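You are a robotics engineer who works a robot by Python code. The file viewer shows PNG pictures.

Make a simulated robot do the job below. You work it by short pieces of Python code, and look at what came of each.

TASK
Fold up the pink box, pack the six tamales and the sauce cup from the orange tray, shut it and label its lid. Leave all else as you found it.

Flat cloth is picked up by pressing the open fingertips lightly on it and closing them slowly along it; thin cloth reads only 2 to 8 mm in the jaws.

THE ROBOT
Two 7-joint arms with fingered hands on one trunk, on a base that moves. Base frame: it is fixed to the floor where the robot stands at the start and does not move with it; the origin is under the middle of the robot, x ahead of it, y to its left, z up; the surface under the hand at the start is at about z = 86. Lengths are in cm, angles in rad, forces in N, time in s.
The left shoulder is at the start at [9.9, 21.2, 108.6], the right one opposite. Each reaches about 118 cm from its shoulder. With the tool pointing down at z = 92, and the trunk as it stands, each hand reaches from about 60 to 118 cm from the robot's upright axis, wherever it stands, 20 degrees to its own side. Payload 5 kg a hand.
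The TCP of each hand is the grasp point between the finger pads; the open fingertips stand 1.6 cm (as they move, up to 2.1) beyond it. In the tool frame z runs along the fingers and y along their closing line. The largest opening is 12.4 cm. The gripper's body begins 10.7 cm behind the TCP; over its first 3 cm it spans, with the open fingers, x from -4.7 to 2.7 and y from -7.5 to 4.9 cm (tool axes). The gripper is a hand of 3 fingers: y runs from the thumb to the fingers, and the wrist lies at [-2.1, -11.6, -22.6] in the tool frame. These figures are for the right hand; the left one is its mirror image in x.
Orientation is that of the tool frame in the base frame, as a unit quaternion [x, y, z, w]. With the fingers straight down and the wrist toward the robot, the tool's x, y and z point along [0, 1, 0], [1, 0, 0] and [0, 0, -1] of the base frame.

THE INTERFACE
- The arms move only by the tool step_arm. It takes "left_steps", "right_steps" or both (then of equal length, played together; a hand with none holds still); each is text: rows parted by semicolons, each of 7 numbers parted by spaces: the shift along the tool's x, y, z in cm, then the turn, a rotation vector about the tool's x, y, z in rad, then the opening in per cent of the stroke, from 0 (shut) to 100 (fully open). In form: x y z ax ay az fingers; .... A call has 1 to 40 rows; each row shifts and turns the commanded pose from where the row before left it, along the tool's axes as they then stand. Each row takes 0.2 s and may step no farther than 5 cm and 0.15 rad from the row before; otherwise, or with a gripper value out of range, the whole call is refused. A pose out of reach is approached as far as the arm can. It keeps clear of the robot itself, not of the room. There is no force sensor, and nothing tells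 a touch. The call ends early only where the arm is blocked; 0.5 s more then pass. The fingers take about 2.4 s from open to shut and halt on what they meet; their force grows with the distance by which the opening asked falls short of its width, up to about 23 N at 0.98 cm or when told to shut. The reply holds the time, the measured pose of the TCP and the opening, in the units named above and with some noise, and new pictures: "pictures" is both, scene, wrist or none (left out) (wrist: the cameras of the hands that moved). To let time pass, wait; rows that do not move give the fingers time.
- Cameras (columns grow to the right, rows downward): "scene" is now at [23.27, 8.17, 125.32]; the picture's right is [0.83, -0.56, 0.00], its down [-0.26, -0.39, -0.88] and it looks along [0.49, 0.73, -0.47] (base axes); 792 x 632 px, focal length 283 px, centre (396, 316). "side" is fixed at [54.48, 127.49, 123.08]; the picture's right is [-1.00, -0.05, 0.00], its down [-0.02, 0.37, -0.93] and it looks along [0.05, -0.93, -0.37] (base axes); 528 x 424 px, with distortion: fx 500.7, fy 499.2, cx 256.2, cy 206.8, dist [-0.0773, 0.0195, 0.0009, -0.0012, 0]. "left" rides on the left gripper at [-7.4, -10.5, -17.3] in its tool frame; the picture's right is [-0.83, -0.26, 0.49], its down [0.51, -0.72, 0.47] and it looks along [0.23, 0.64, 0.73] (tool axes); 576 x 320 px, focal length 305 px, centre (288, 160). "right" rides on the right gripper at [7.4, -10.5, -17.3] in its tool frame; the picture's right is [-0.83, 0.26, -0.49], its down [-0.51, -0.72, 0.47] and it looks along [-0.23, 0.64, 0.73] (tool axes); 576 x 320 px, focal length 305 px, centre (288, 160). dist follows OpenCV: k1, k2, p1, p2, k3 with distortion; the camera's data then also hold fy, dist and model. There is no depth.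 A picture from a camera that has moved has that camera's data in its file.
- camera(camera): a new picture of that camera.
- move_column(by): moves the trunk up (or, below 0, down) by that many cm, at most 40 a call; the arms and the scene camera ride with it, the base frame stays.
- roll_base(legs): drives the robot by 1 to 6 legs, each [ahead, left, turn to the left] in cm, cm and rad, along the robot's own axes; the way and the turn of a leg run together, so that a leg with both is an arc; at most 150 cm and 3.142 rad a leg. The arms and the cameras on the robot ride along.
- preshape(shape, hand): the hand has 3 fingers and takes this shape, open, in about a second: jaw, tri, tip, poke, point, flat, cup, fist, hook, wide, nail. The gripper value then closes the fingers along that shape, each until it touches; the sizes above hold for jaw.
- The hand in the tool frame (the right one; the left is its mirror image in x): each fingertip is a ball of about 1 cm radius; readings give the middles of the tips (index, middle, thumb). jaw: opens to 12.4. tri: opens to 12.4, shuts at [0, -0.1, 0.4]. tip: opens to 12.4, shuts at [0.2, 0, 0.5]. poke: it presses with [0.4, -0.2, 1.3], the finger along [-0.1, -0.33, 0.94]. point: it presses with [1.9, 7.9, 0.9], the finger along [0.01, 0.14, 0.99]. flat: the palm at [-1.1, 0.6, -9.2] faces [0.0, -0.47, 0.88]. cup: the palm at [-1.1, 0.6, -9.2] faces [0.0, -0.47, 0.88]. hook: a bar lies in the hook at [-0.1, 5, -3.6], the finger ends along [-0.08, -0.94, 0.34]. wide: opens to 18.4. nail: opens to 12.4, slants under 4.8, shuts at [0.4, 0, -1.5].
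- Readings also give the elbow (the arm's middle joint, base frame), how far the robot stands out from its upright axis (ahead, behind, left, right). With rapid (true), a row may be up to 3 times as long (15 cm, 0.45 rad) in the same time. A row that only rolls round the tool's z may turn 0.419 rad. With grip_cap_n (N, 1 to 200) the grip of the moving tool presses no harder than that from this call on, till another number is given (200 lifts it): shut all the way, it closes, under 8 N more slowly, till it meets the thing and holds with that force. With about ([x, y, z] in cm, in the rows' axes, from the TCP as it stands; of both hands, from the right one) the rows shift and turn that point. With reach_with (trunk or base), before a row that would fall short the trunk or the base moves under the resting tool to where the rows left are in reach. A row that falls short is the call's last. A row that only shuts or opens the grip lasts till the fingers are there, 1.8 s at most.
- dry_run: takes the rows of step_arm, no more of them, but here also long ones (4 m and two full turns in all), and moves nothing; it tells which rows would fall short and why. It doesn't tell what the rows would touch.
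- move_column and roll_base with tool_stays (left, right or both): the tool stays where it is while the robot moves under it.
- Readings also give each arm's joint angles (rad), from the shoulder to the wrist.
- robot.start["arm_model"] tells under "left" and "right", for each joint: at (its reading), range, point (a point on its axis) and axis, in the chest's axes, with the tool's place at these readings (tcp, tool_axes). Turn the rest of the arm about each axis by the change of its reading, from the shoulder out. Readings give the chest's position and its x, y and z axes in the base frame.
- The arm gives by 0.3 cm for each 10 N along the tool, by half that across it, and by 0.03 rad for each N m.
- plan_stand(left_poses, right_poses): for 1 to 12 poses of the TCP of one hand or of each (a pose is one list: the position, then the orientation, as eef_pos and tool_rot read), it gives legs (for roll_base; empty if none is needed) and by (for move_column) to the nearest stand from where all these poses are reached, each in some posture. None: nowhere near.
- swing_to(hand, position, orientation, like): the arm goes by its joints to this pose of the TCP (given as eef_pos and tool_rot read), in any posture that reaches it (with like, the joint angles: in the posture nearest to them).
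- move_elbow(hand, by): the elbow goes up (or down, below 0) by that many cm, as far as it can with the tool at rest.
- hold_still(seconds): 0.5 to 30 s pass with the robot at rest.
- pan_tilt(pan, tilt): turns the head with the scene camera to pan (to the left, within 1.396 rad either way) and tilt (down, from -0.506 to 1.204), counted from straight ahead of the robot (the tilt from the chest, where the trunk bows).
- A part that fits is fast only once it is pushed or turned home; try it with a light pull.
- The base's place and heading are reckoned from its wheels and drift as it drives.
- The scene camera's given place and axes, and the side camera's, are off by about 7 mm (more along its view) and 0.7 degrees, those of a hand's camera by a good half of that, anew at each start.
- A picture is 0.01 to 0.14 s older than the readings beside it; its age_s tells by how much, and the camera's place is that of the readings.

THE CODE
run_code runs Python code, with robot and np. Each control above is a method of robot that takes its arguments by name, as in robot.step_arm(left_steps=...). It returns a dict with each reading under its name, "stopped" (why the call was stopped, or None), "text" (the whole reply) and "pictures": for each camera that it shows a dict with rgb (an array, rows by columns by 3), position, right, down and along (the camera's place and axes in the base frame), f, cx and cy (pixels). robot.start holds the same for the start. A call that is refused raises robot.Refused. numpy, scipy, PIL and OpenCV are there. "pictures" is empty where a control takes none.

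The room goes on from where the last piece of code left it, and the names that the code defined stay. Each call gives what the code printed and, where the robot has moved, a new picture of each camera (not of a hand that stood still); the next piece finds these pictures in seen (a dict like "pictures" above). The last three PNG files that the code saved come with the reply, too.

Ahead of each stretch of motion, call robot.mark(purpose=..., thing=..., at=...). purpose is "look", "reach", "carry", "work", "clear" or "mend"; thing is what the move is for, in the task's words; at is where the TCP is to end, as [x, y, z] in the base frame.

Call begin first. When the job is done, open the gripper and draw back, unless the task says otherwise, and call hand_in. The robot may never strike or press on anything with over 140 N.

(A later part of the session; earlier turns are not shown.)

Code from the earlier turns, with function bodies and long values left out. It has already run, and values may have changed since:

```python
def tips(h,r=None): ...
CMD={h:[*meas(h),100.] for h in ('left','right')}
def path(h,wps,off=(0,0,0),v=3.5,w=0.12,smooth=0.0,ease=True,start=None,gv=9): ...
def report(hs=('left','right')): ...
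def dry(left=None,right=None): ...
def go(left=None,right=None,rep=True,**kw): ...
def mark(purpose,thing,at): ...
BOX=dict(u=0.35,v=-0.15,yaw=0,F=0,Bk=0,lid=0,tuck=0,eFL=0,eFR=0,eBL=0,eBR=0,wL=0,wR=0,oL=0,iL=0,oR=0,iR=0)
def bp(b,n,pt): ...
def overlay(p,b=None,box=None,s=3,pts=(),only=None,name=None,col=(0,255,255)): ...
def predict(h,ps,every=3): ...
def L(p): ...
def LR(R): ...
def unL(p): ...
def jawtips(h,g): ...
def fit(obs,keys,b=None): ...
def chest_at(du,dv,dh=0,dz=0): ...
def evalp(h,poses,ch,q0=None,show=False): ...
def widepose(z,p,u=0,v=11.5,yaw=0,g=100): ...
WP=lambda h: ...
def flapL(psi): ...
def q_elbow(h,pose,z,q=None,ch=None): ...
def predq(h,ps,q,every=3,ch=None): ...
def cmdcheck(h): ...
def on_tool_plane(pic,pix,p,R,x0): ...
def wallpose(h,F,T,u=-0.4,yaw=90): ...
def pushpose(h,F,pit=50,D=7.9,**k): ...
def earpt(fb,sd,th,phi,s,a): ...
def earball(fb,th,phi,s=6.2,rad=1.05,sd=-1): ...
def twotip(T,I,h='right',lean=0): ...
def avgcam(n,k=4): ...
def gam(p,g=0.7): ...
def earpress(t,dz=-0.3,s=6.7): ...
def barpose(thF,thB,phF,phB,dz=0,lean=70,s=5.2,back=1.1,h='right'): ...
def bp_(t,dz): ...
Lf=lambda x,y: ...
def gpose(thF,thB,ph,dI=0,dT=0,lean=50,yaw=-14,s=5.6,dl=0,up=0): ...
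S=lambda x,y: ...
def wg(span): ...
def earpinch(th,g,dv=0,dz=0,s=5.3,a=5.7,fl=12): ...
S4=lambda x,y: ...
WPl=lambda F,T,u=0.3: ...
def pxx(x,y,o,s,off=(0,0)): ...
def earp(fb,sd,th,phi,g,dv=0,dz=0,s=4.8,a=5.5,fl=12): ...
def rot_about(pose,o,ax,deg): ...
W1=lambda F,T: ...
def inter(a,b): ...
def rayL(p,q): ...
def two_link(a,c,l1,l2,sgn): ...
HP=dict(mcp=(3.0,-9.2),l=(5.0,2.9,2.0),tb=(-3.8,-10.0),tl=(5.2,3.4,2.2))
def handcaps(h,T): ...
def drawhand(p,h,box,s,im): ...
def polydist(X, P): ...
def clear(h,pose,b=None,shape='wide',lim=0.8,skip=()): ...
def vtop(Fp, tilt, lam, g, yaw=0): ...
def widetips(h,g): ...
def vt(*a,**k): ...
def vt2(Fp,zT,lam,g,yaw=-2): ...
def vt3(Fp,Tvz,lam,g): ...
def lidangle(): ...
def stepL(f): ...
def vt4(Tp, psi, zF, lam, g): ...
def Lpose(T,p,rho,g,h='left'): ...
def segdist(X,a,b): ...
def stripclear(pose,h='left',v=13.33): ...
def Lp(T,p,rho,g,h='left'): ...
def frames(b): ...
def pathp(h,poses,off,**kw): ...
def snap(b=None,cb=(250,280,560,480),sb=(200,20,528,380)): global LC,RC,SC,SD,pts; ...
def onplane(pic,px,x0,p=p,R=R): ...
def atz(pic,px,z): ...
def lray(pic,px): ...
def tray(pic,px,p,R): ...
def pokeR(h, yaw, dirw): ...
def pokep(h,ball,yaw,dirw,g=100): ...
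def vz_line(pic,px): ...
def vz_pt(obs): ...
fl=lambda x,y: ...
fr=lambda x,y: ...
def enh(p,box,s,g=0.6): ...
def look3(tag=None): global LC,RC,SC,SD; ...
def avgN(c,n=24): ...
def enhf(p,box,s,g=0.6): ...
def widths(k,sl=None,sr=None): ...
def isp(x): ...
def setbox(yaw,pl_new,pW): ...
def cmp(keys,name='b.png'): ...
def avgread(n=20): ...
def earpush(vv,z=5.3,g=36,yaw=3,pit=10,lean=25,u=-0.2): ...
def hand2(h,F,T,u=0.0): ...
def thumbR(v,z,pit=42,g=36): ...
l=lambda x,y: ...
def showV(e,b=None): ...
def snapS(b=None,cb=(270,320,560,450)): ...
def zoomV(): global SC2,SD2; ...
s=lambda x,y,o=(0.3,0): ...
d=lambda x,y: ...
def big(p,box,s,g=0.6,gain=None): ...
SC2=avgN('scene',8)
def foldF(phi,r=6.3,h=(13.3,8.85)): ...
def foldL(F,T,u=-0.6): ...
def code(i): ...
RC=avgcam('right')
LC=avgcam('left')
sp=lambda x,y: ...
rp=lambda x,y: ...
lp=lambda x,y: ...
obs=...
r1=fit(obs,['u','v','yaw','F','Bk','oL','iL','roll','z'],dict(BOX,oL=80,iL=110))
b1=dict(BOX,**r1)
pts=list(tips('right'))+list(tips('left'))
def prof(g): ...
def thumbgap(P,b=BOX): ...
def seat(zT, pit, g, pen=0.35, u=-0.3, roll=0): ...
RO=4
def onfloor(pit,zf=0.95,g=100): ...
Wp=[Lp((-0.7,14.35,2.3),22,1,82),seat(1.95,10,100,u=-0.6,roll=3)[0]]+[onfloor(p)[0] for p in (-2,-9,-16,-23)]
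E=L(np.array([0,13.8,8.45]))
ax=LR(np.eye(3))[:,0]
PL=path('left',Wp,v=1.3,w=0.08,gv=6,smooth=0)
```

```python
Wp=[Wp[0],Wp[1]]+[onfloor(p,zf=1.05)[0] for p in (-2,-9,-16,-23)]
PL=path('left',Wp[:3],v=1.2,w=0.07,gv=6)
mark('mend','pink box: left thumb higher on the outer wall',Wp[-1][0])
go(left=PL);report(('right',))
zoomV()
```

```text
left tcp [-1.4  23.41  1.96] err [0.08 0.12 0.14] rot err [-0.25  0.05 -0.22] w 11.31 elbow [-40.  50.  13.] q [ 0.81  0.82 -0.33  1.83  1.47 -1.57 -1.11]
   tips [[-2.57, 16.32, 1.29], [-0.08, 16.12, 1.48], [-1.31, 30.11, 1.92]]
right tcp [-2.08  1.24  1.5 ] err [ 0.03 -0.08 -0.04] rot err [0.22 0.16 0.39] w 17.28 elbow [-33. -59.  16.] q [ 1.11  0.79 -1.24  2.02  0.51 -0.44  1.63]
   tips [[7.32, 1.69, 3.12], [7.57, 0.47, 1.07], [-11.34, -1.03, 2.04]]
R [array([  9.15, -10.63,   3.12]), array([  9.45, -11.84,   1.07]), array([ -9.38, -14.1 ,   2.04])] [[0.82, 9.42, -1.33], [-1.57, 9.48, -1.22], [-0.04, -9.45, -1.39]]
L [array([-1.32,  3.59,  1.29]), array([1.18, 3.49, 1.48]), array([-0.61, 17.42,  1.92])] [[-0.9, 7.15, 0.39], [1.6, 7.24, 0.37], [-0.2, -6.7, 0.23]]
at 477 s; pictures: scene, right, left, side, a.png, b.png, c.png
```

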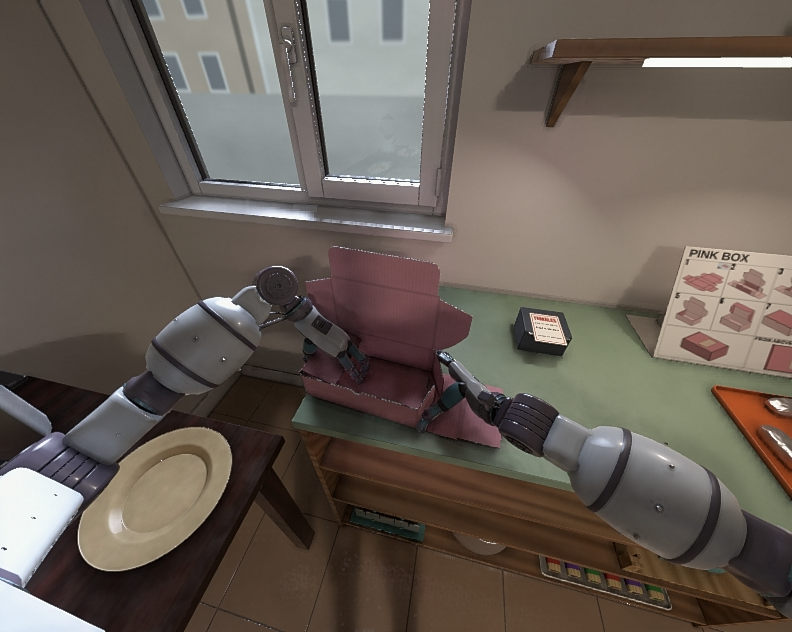

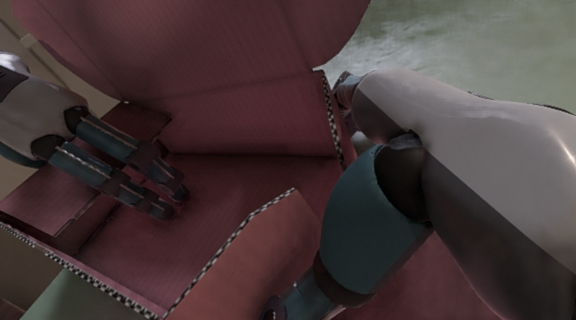

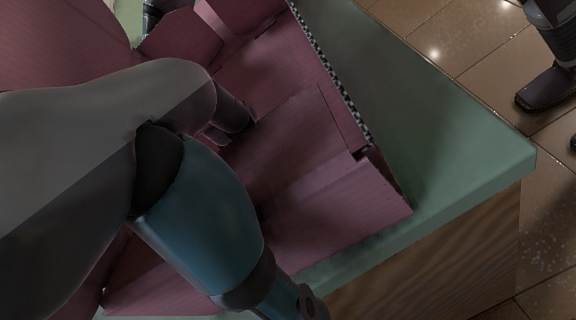

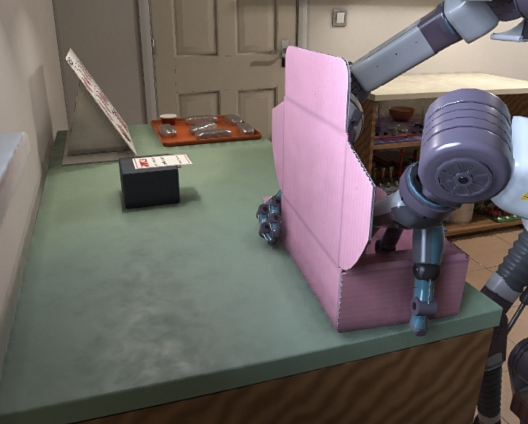

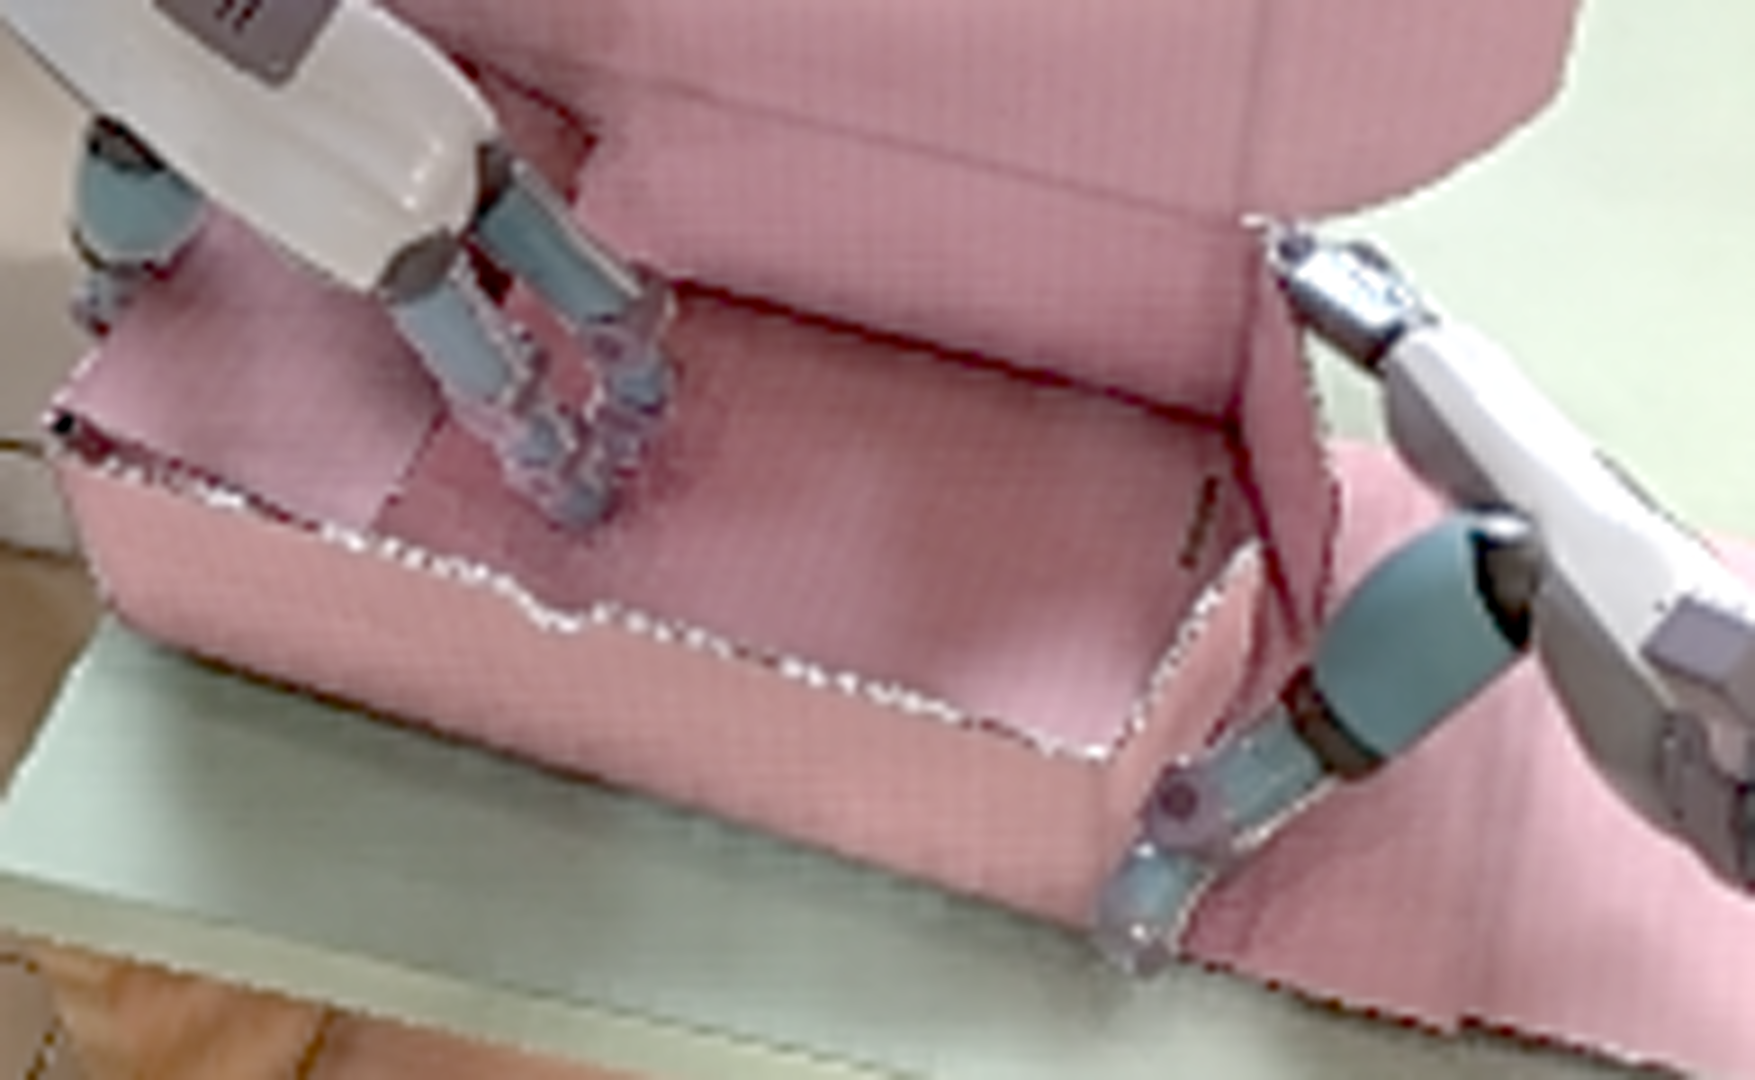

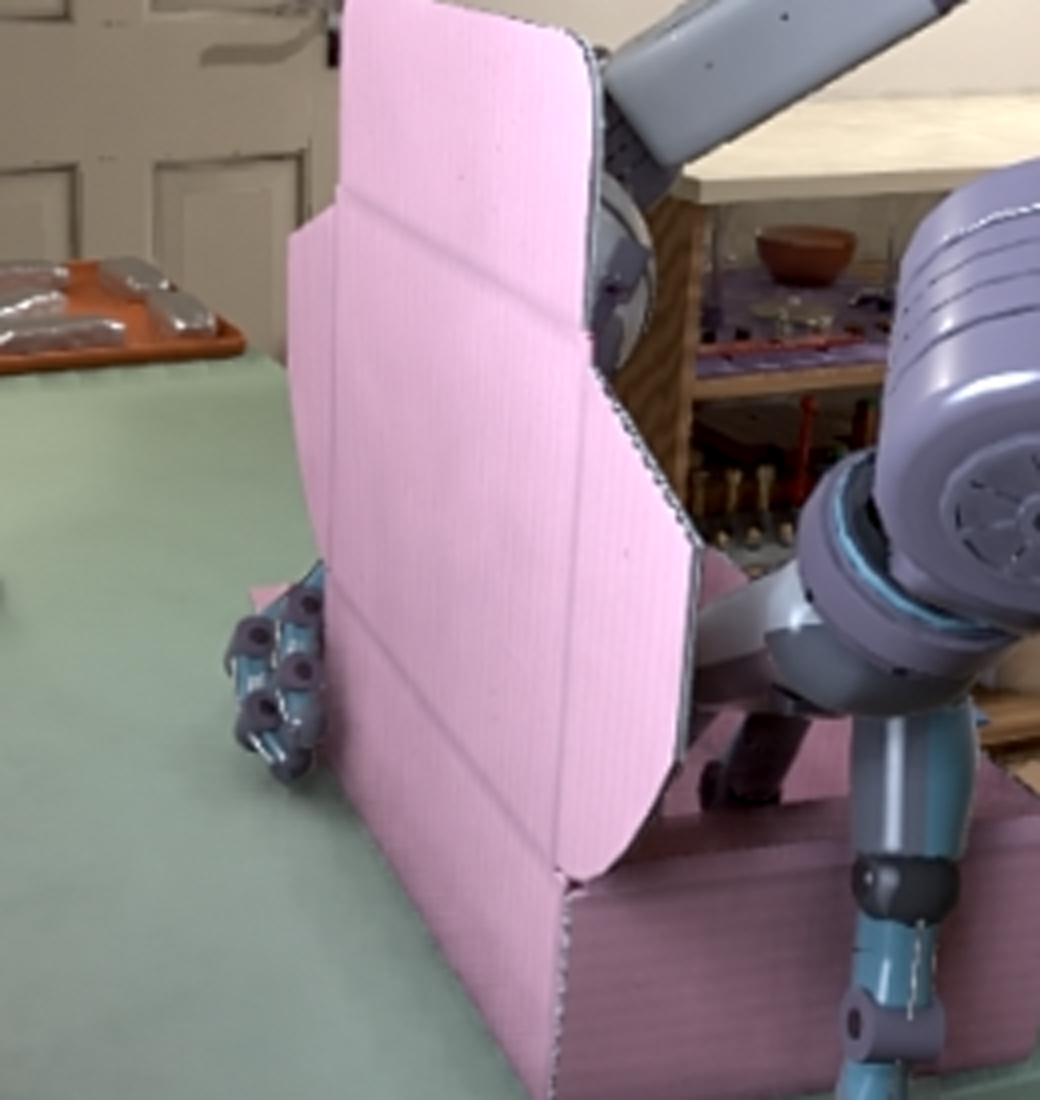

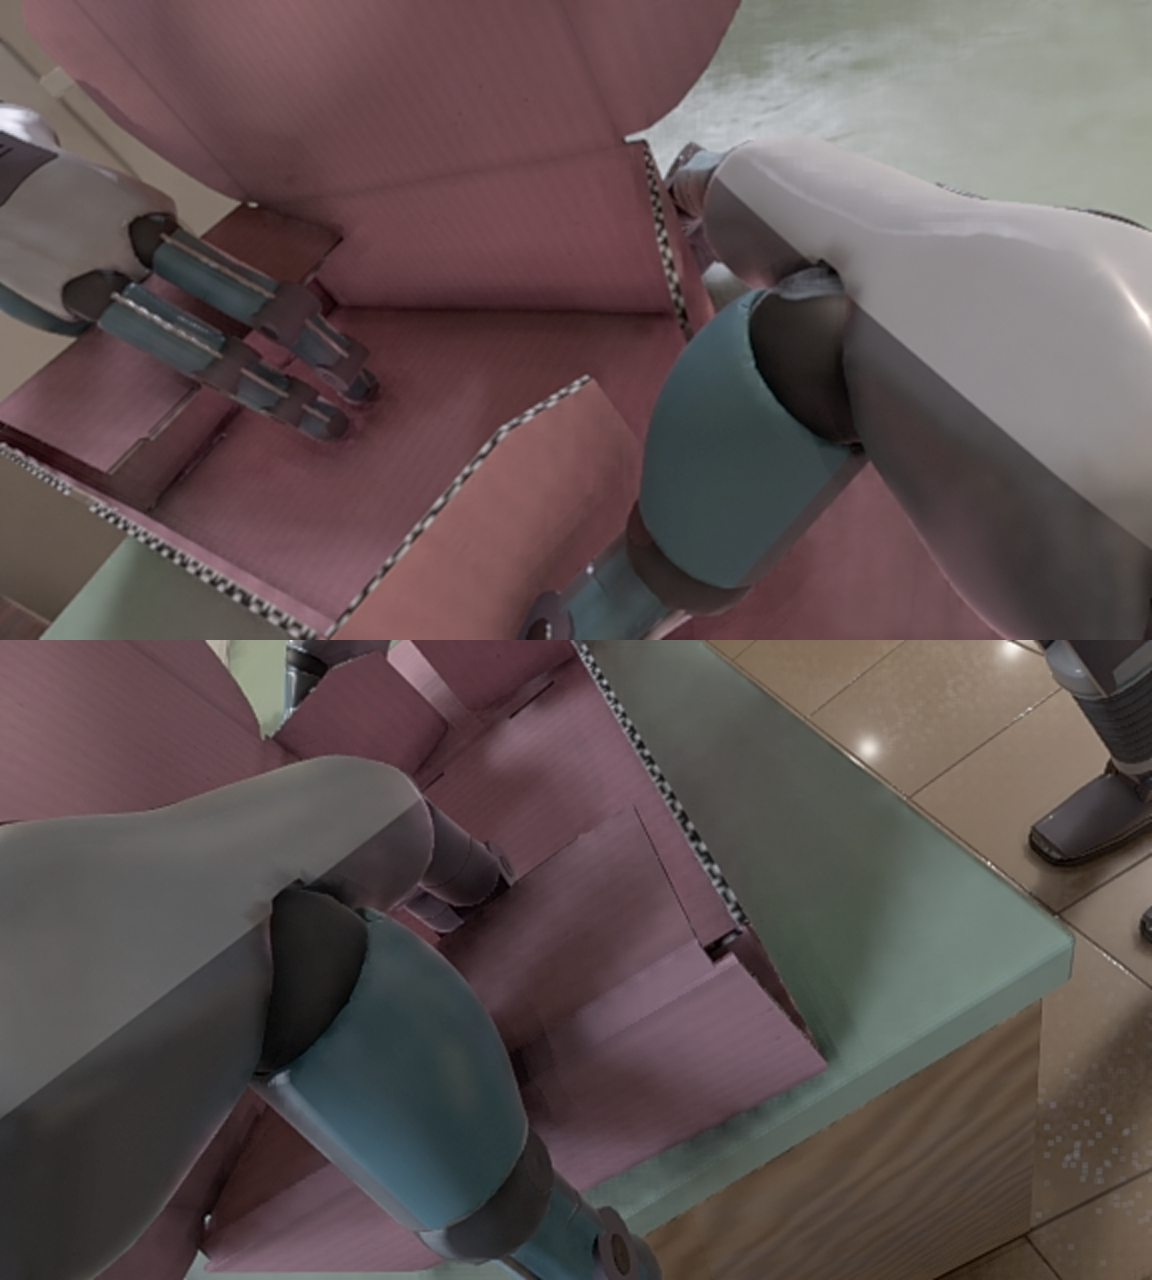

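```python
ev=LR(np.eye(3))[:,1]
sh=lambda P,d:[P[0]+ev*d,P[1],P[2]]
W2=[sh(Wp[3],-0.55),sh(Wp[4],-0.65),sh(Wp[5],-0.5)]
PL=path('left',W2,v=1.2,w=0.07,gv=6)
go(left=PL);report(('right',))
zoomV()
```

```text
left tcp [-1.18 21.68  4.71] err [0.19 0.01 0.37] rot err [-0.52 -0.14  0.02] w 11.24 elbow [-35.  48.  15.] q [ 0.99  0.79 -0.54  1.94  1.18 -1.74 -0.88]
   tips [[-2.11, 15.26, 1.56], [0.4, 15.32, 1.51], [-1.1, 28.04, 7.25]]
right tcp [-1.97  1.22  1.5 ] err [ 0.14 -0.1  -0.04] rot err [0.41 0.18 0.32] w 17.23 elbow [-33. -59.  16.] q [ 1.11  0.8  -1.24  2.01  0.51 -0.44  1.63]
   tips [[7.32, 1.63, 3.06], [7.55, 0.53, 1.17], [-11.32, -1.06, 1.94]]
R [array([  9.16, -10.69,   3.06]), array([  9.43, -11.79,   1.17]), array([ -9.36, -14.13,   1.94])] [[0.77, 9.31, -1.31], [-1.43, 9.37, -1.2], [-0.13, -9.54, -1.35]]
L [array([-0.81,  2.55,  1.56]), array([1.69, 2.71, 1.51]), array([-0.31, 15.36,  7.25])] [[-0.9, 7.15, 0.39], [1.59, 7.09, 0.66], [0.02, -6.85, 0.08]]
at 483 s; pictures: scene, left, side, a.png, b.png, c.png
```

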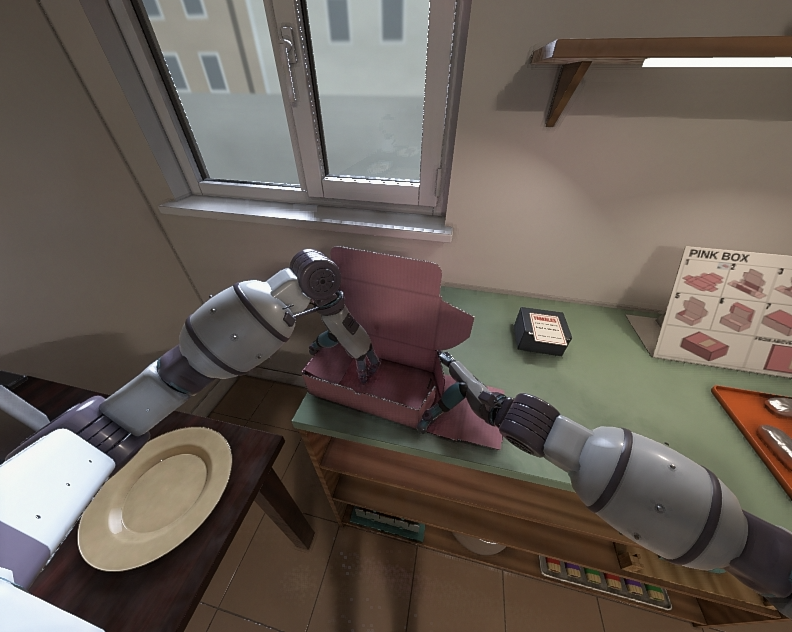

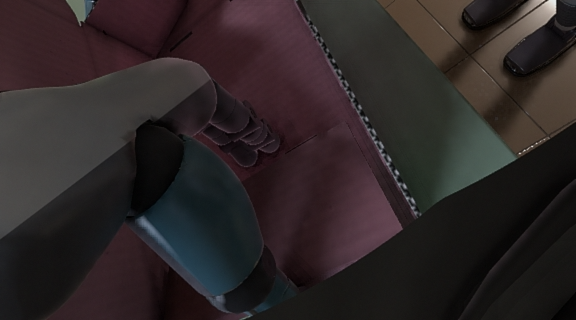

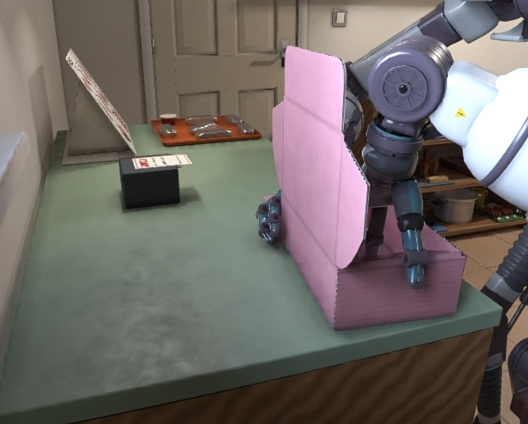

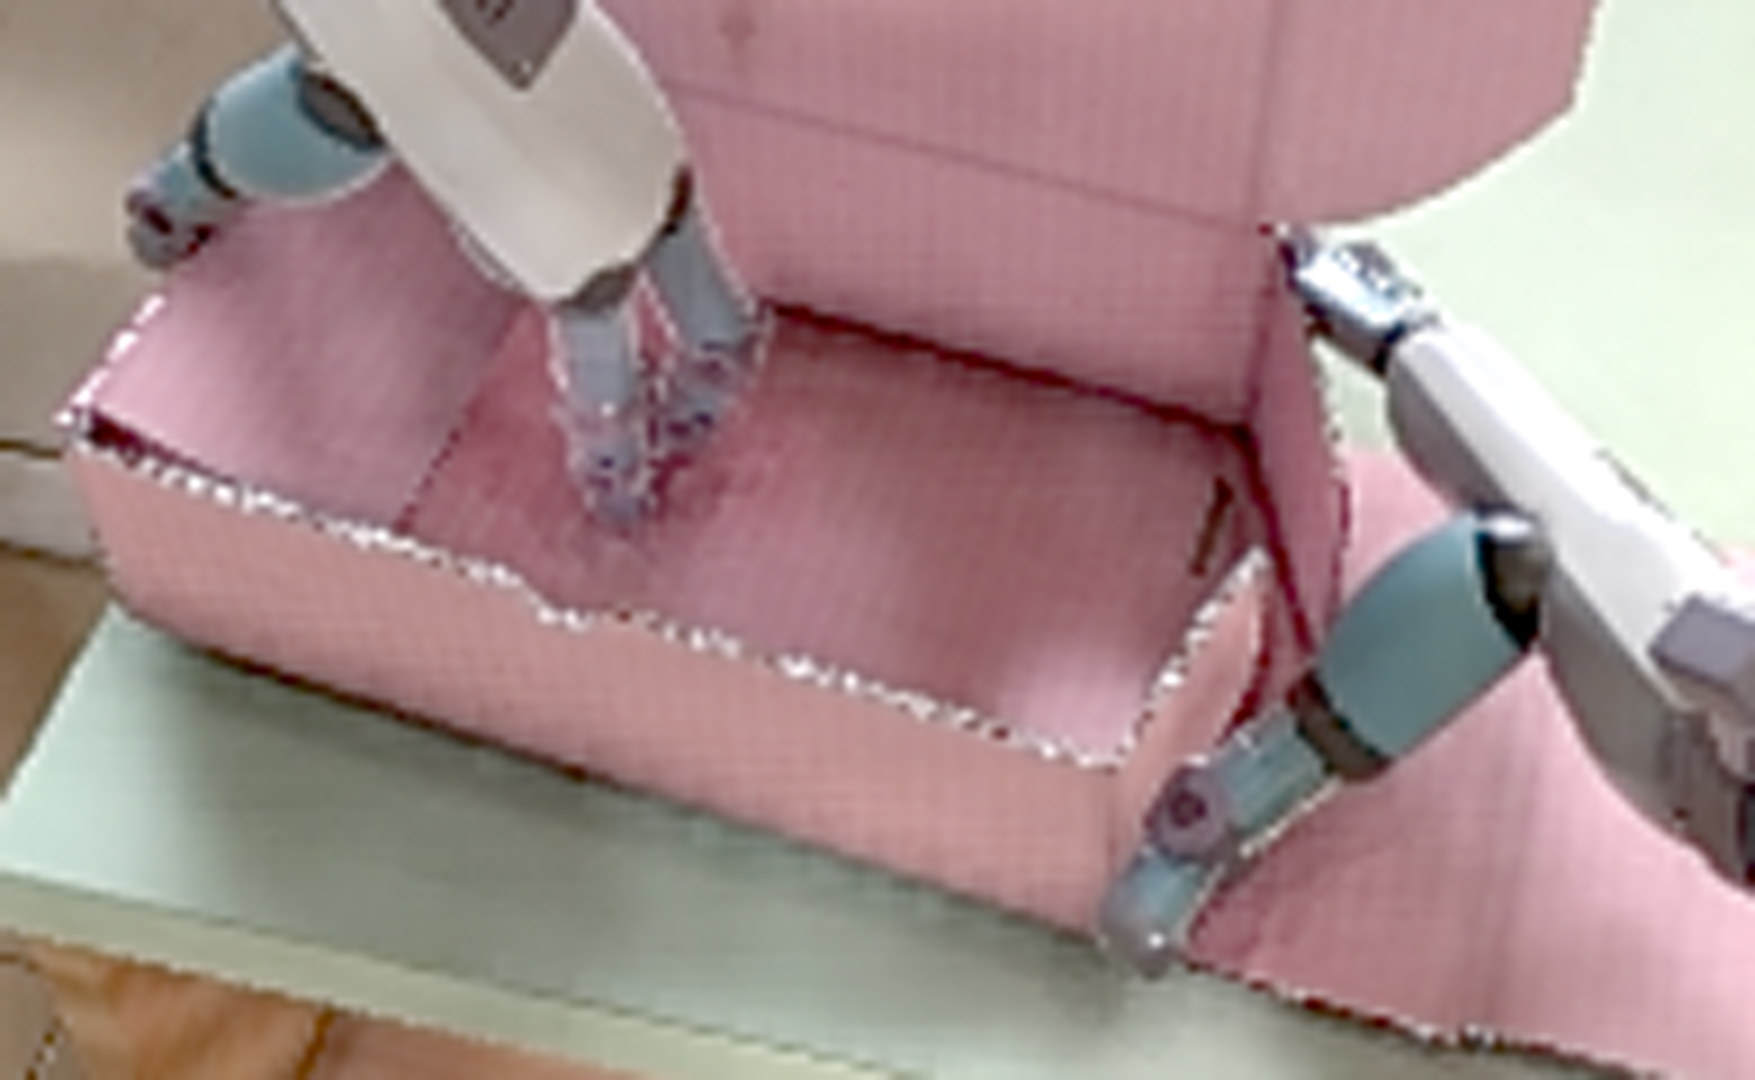

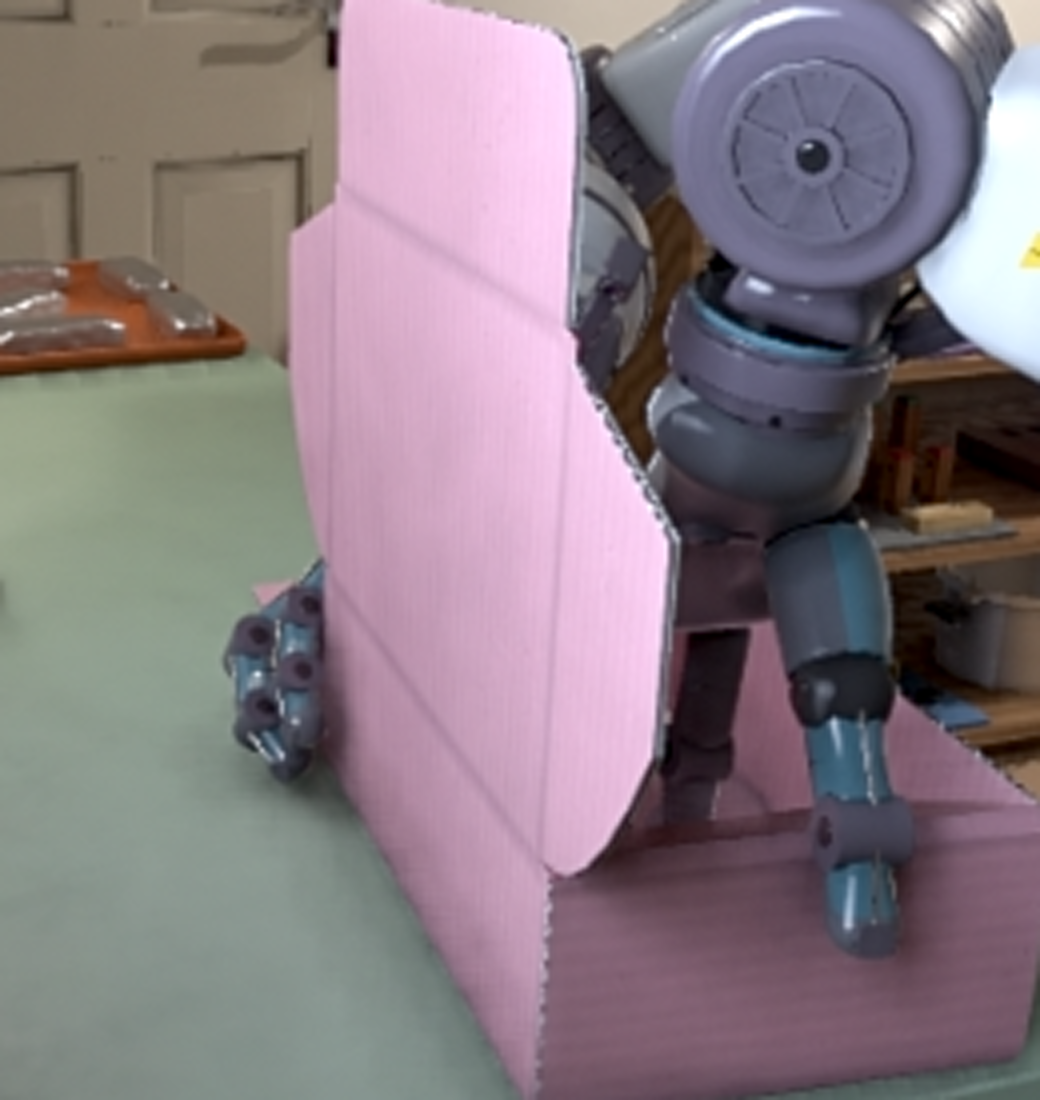

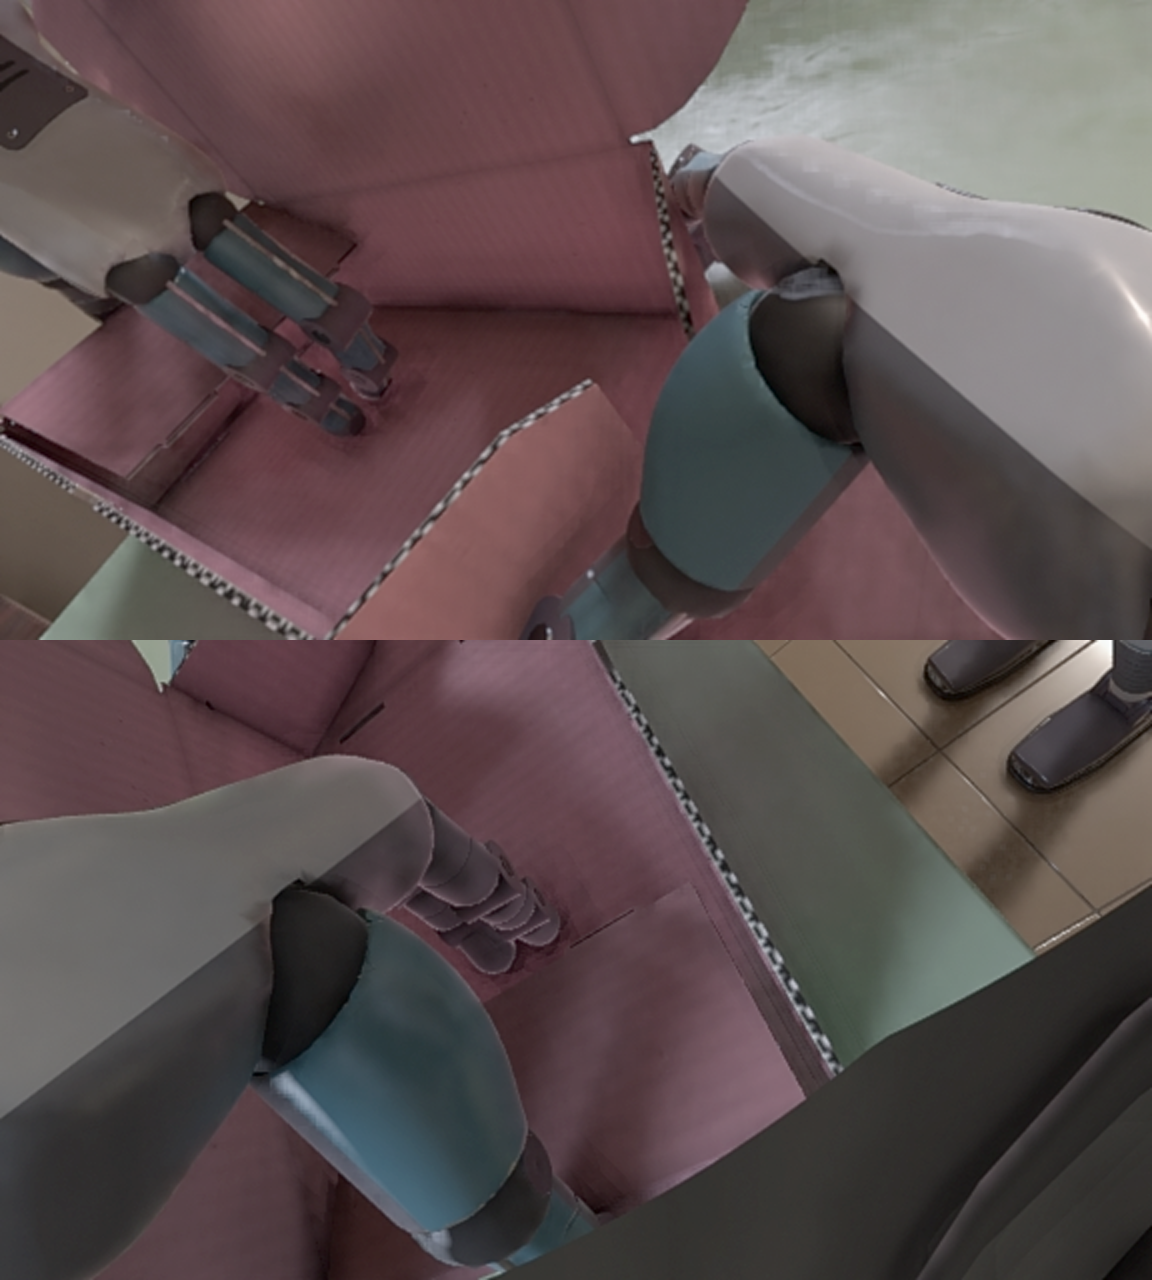

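```python
BOX.update(v=12.95,yaw=-2.6,u=-1.33)
print([unL(t).round(2) for t in tips('left')])
U0=-0.2
def foldL(F,T,u=U0,ro=0):
    d=np.array(T)-np.array(F);D=np.linalg.norm(d);pit=np.degrees(np.arctan2(-d[1],d[0]));g=float(np.clip((D-2.1)/12.3*100,0,100))
    return Lp((u,T[0],T[1]),pit,ro,g)
way=[Lp((-0.4,14.7,7.0),-12,3,94),Lp((-0.3,14.35,6.6),3,2,86),Lp((U0,14.3,6.3),17,1,55),foldL(foldF(20,5.2),(14.3,6.0)),foldL(foldF(35,5.3),(14.3,5.6)),foldL(foldF(50,5.4),(14.3,5.2))]
for w_ in way: print(round(w_[2]),[unL(w_[0]+w_[1]@t).round(1).tolist() for t in jawtips('left',w_[2])],{k:v for k,v in clear('left',w_,dict(BOX,iL=110),shape='jaw',lim=0.3).items()})
P1=pathp('left',way[:2],np.array([0,-6.5,0.4]),v=1.6,w=0.09,gv=5)
P2=path('left',way[2:],v=1.2,w=0.07,gv=5,start=P1[-1])
PL=P1[:-1]+P2;print(len(PL));dry(left=PL)
mark('work','pink box: fold the left inner wall over the ears',way[-1][0])
go(left=PL);report(('right',))
zoomV()
```

```text
[array([-0.88,  2.27,  1.56]), array([1.62, 2.44, 1.51]), array([-0.45, 15.09,  7.25])]
94 [[-1.1, 1.4, 4.0], [1.3, 1.4, 4.1], [-0.4, 14.7, 7.0]] {'th1-oL': -0.57, 'th1-sL': -0.71, 'th1-iL': -0.35, 'th2-eFL': -0.03, 'th2-oL': -0.72, 'th2-sL': -0.7, 'th2-iL': -0.09}
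86 [[-1.1, 1.7, 7.1], [1.2, 1.7, 7.2], [-0.3, 14.4, 6.6]] {'th1-oL': -0.64, 'th1-sL': -0.65, 'th1-iL': 0.03, 'th2-eBL': -0.07, 'th2-eFL': -0.25, 'th2-oL': -0.55, 'th2-sL': -0.5, 'th2-iL': 0.23}
55 [[-1.1, 5.8, 8.8], [1.3, 5.8, 8.8], [-0.2, 14.3, 6.3]] {'th1-oL': 0.27, 'th2-eBL': -0.17, 'th2-eFL': -0.23, 'th2-oL': -0.59}
37 [[-1.0, 8.0, 8.1], [1.4, 8.0, 8.1], [-0.2, 14.3, 6.0]] {'f0-iL': -0.23, 'f1-iL': -0.23, 'th2-eBL': -0.17, 'th2-eFL': -0.24, 'th2-oL': -0.59}
33 [[-1.0, 8.3, 6.7], [1.4, 8.3, 6.7], [-0.2, 14.3, 5.6]] {'f0-iL': -1.0, 'f1-iL': -1.0, 'th2-eBL': -0.16, 'th2-eFL': -0.24, 'th2-oL': -0.59}
26 [[-1.0, 8.9, 5.4], [1.4, 8.9, 5.4], [-0.2, 14.3, 5.2]] {'f0-iL': -1.07, 'f1-iL': -1.07, 'th1-oL': 0.27, 'th2-eBL': -0.16, 'th2-eFL': -0.25, 'th2-oL': -0.59}
23
left 23 every row is in reach
left fingertips at the last pose, as now bent (base frame): [[41.6, 63.8, 91.7], [44.0, 64.4, 91.6], [38.5, 77.6, 91.2]]
left tcp [-0.82 24.83  5.65] err [ 0.18  0.29 -0.08] rot err [-0.18  0.07 -0.2 ] w 4.11 elbow [-39.  50.  14.] q [ 0.87  0.81 -0.3   1.75  1.59 -1.66 -1.1 ]
   tips [[-1.78, 22.5, 5.6], [0.49, 21.81, 5.49], [-0.65, 26.95, 5.39]]
right tcp [-1.96  1.03  1.52] err [ 0.15 -0.29 -0.02] rot err [0.39 0.29 0.1 ] w 17.23 elbow [-33. -59.  16.] q [ 1.11  0.8  -1.24  2.02  0.51 -0.44  1.63]
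   tips [[7.33, 1.39, 3.0], [7.56, 0.3, 1.17], [-11.29, -1.21, 1.97]]
R [array([  9.18, -11.16,   3.  ]), array([  9.45, -12.24,   1.17]), array([ -9.31, -14.6 ,   1.97])] [[0.71, 9.3, -1.29], [-1.43, 9.37, -1.2], [-0.14, -9.51, -1.34]]
L [array([-0.88,  9.52,  5.6 ]), array([1.42, 8.93, 5.49]), array([ 0.04, 14.02,  5.39])] [[-0.84, 2.36, 0.17], [1.46, 2.94, 0.31], [0.07, -2.14, 0.15]]
at 491 s; pictures: scene, left, side, a.png, b.png, c.png
```

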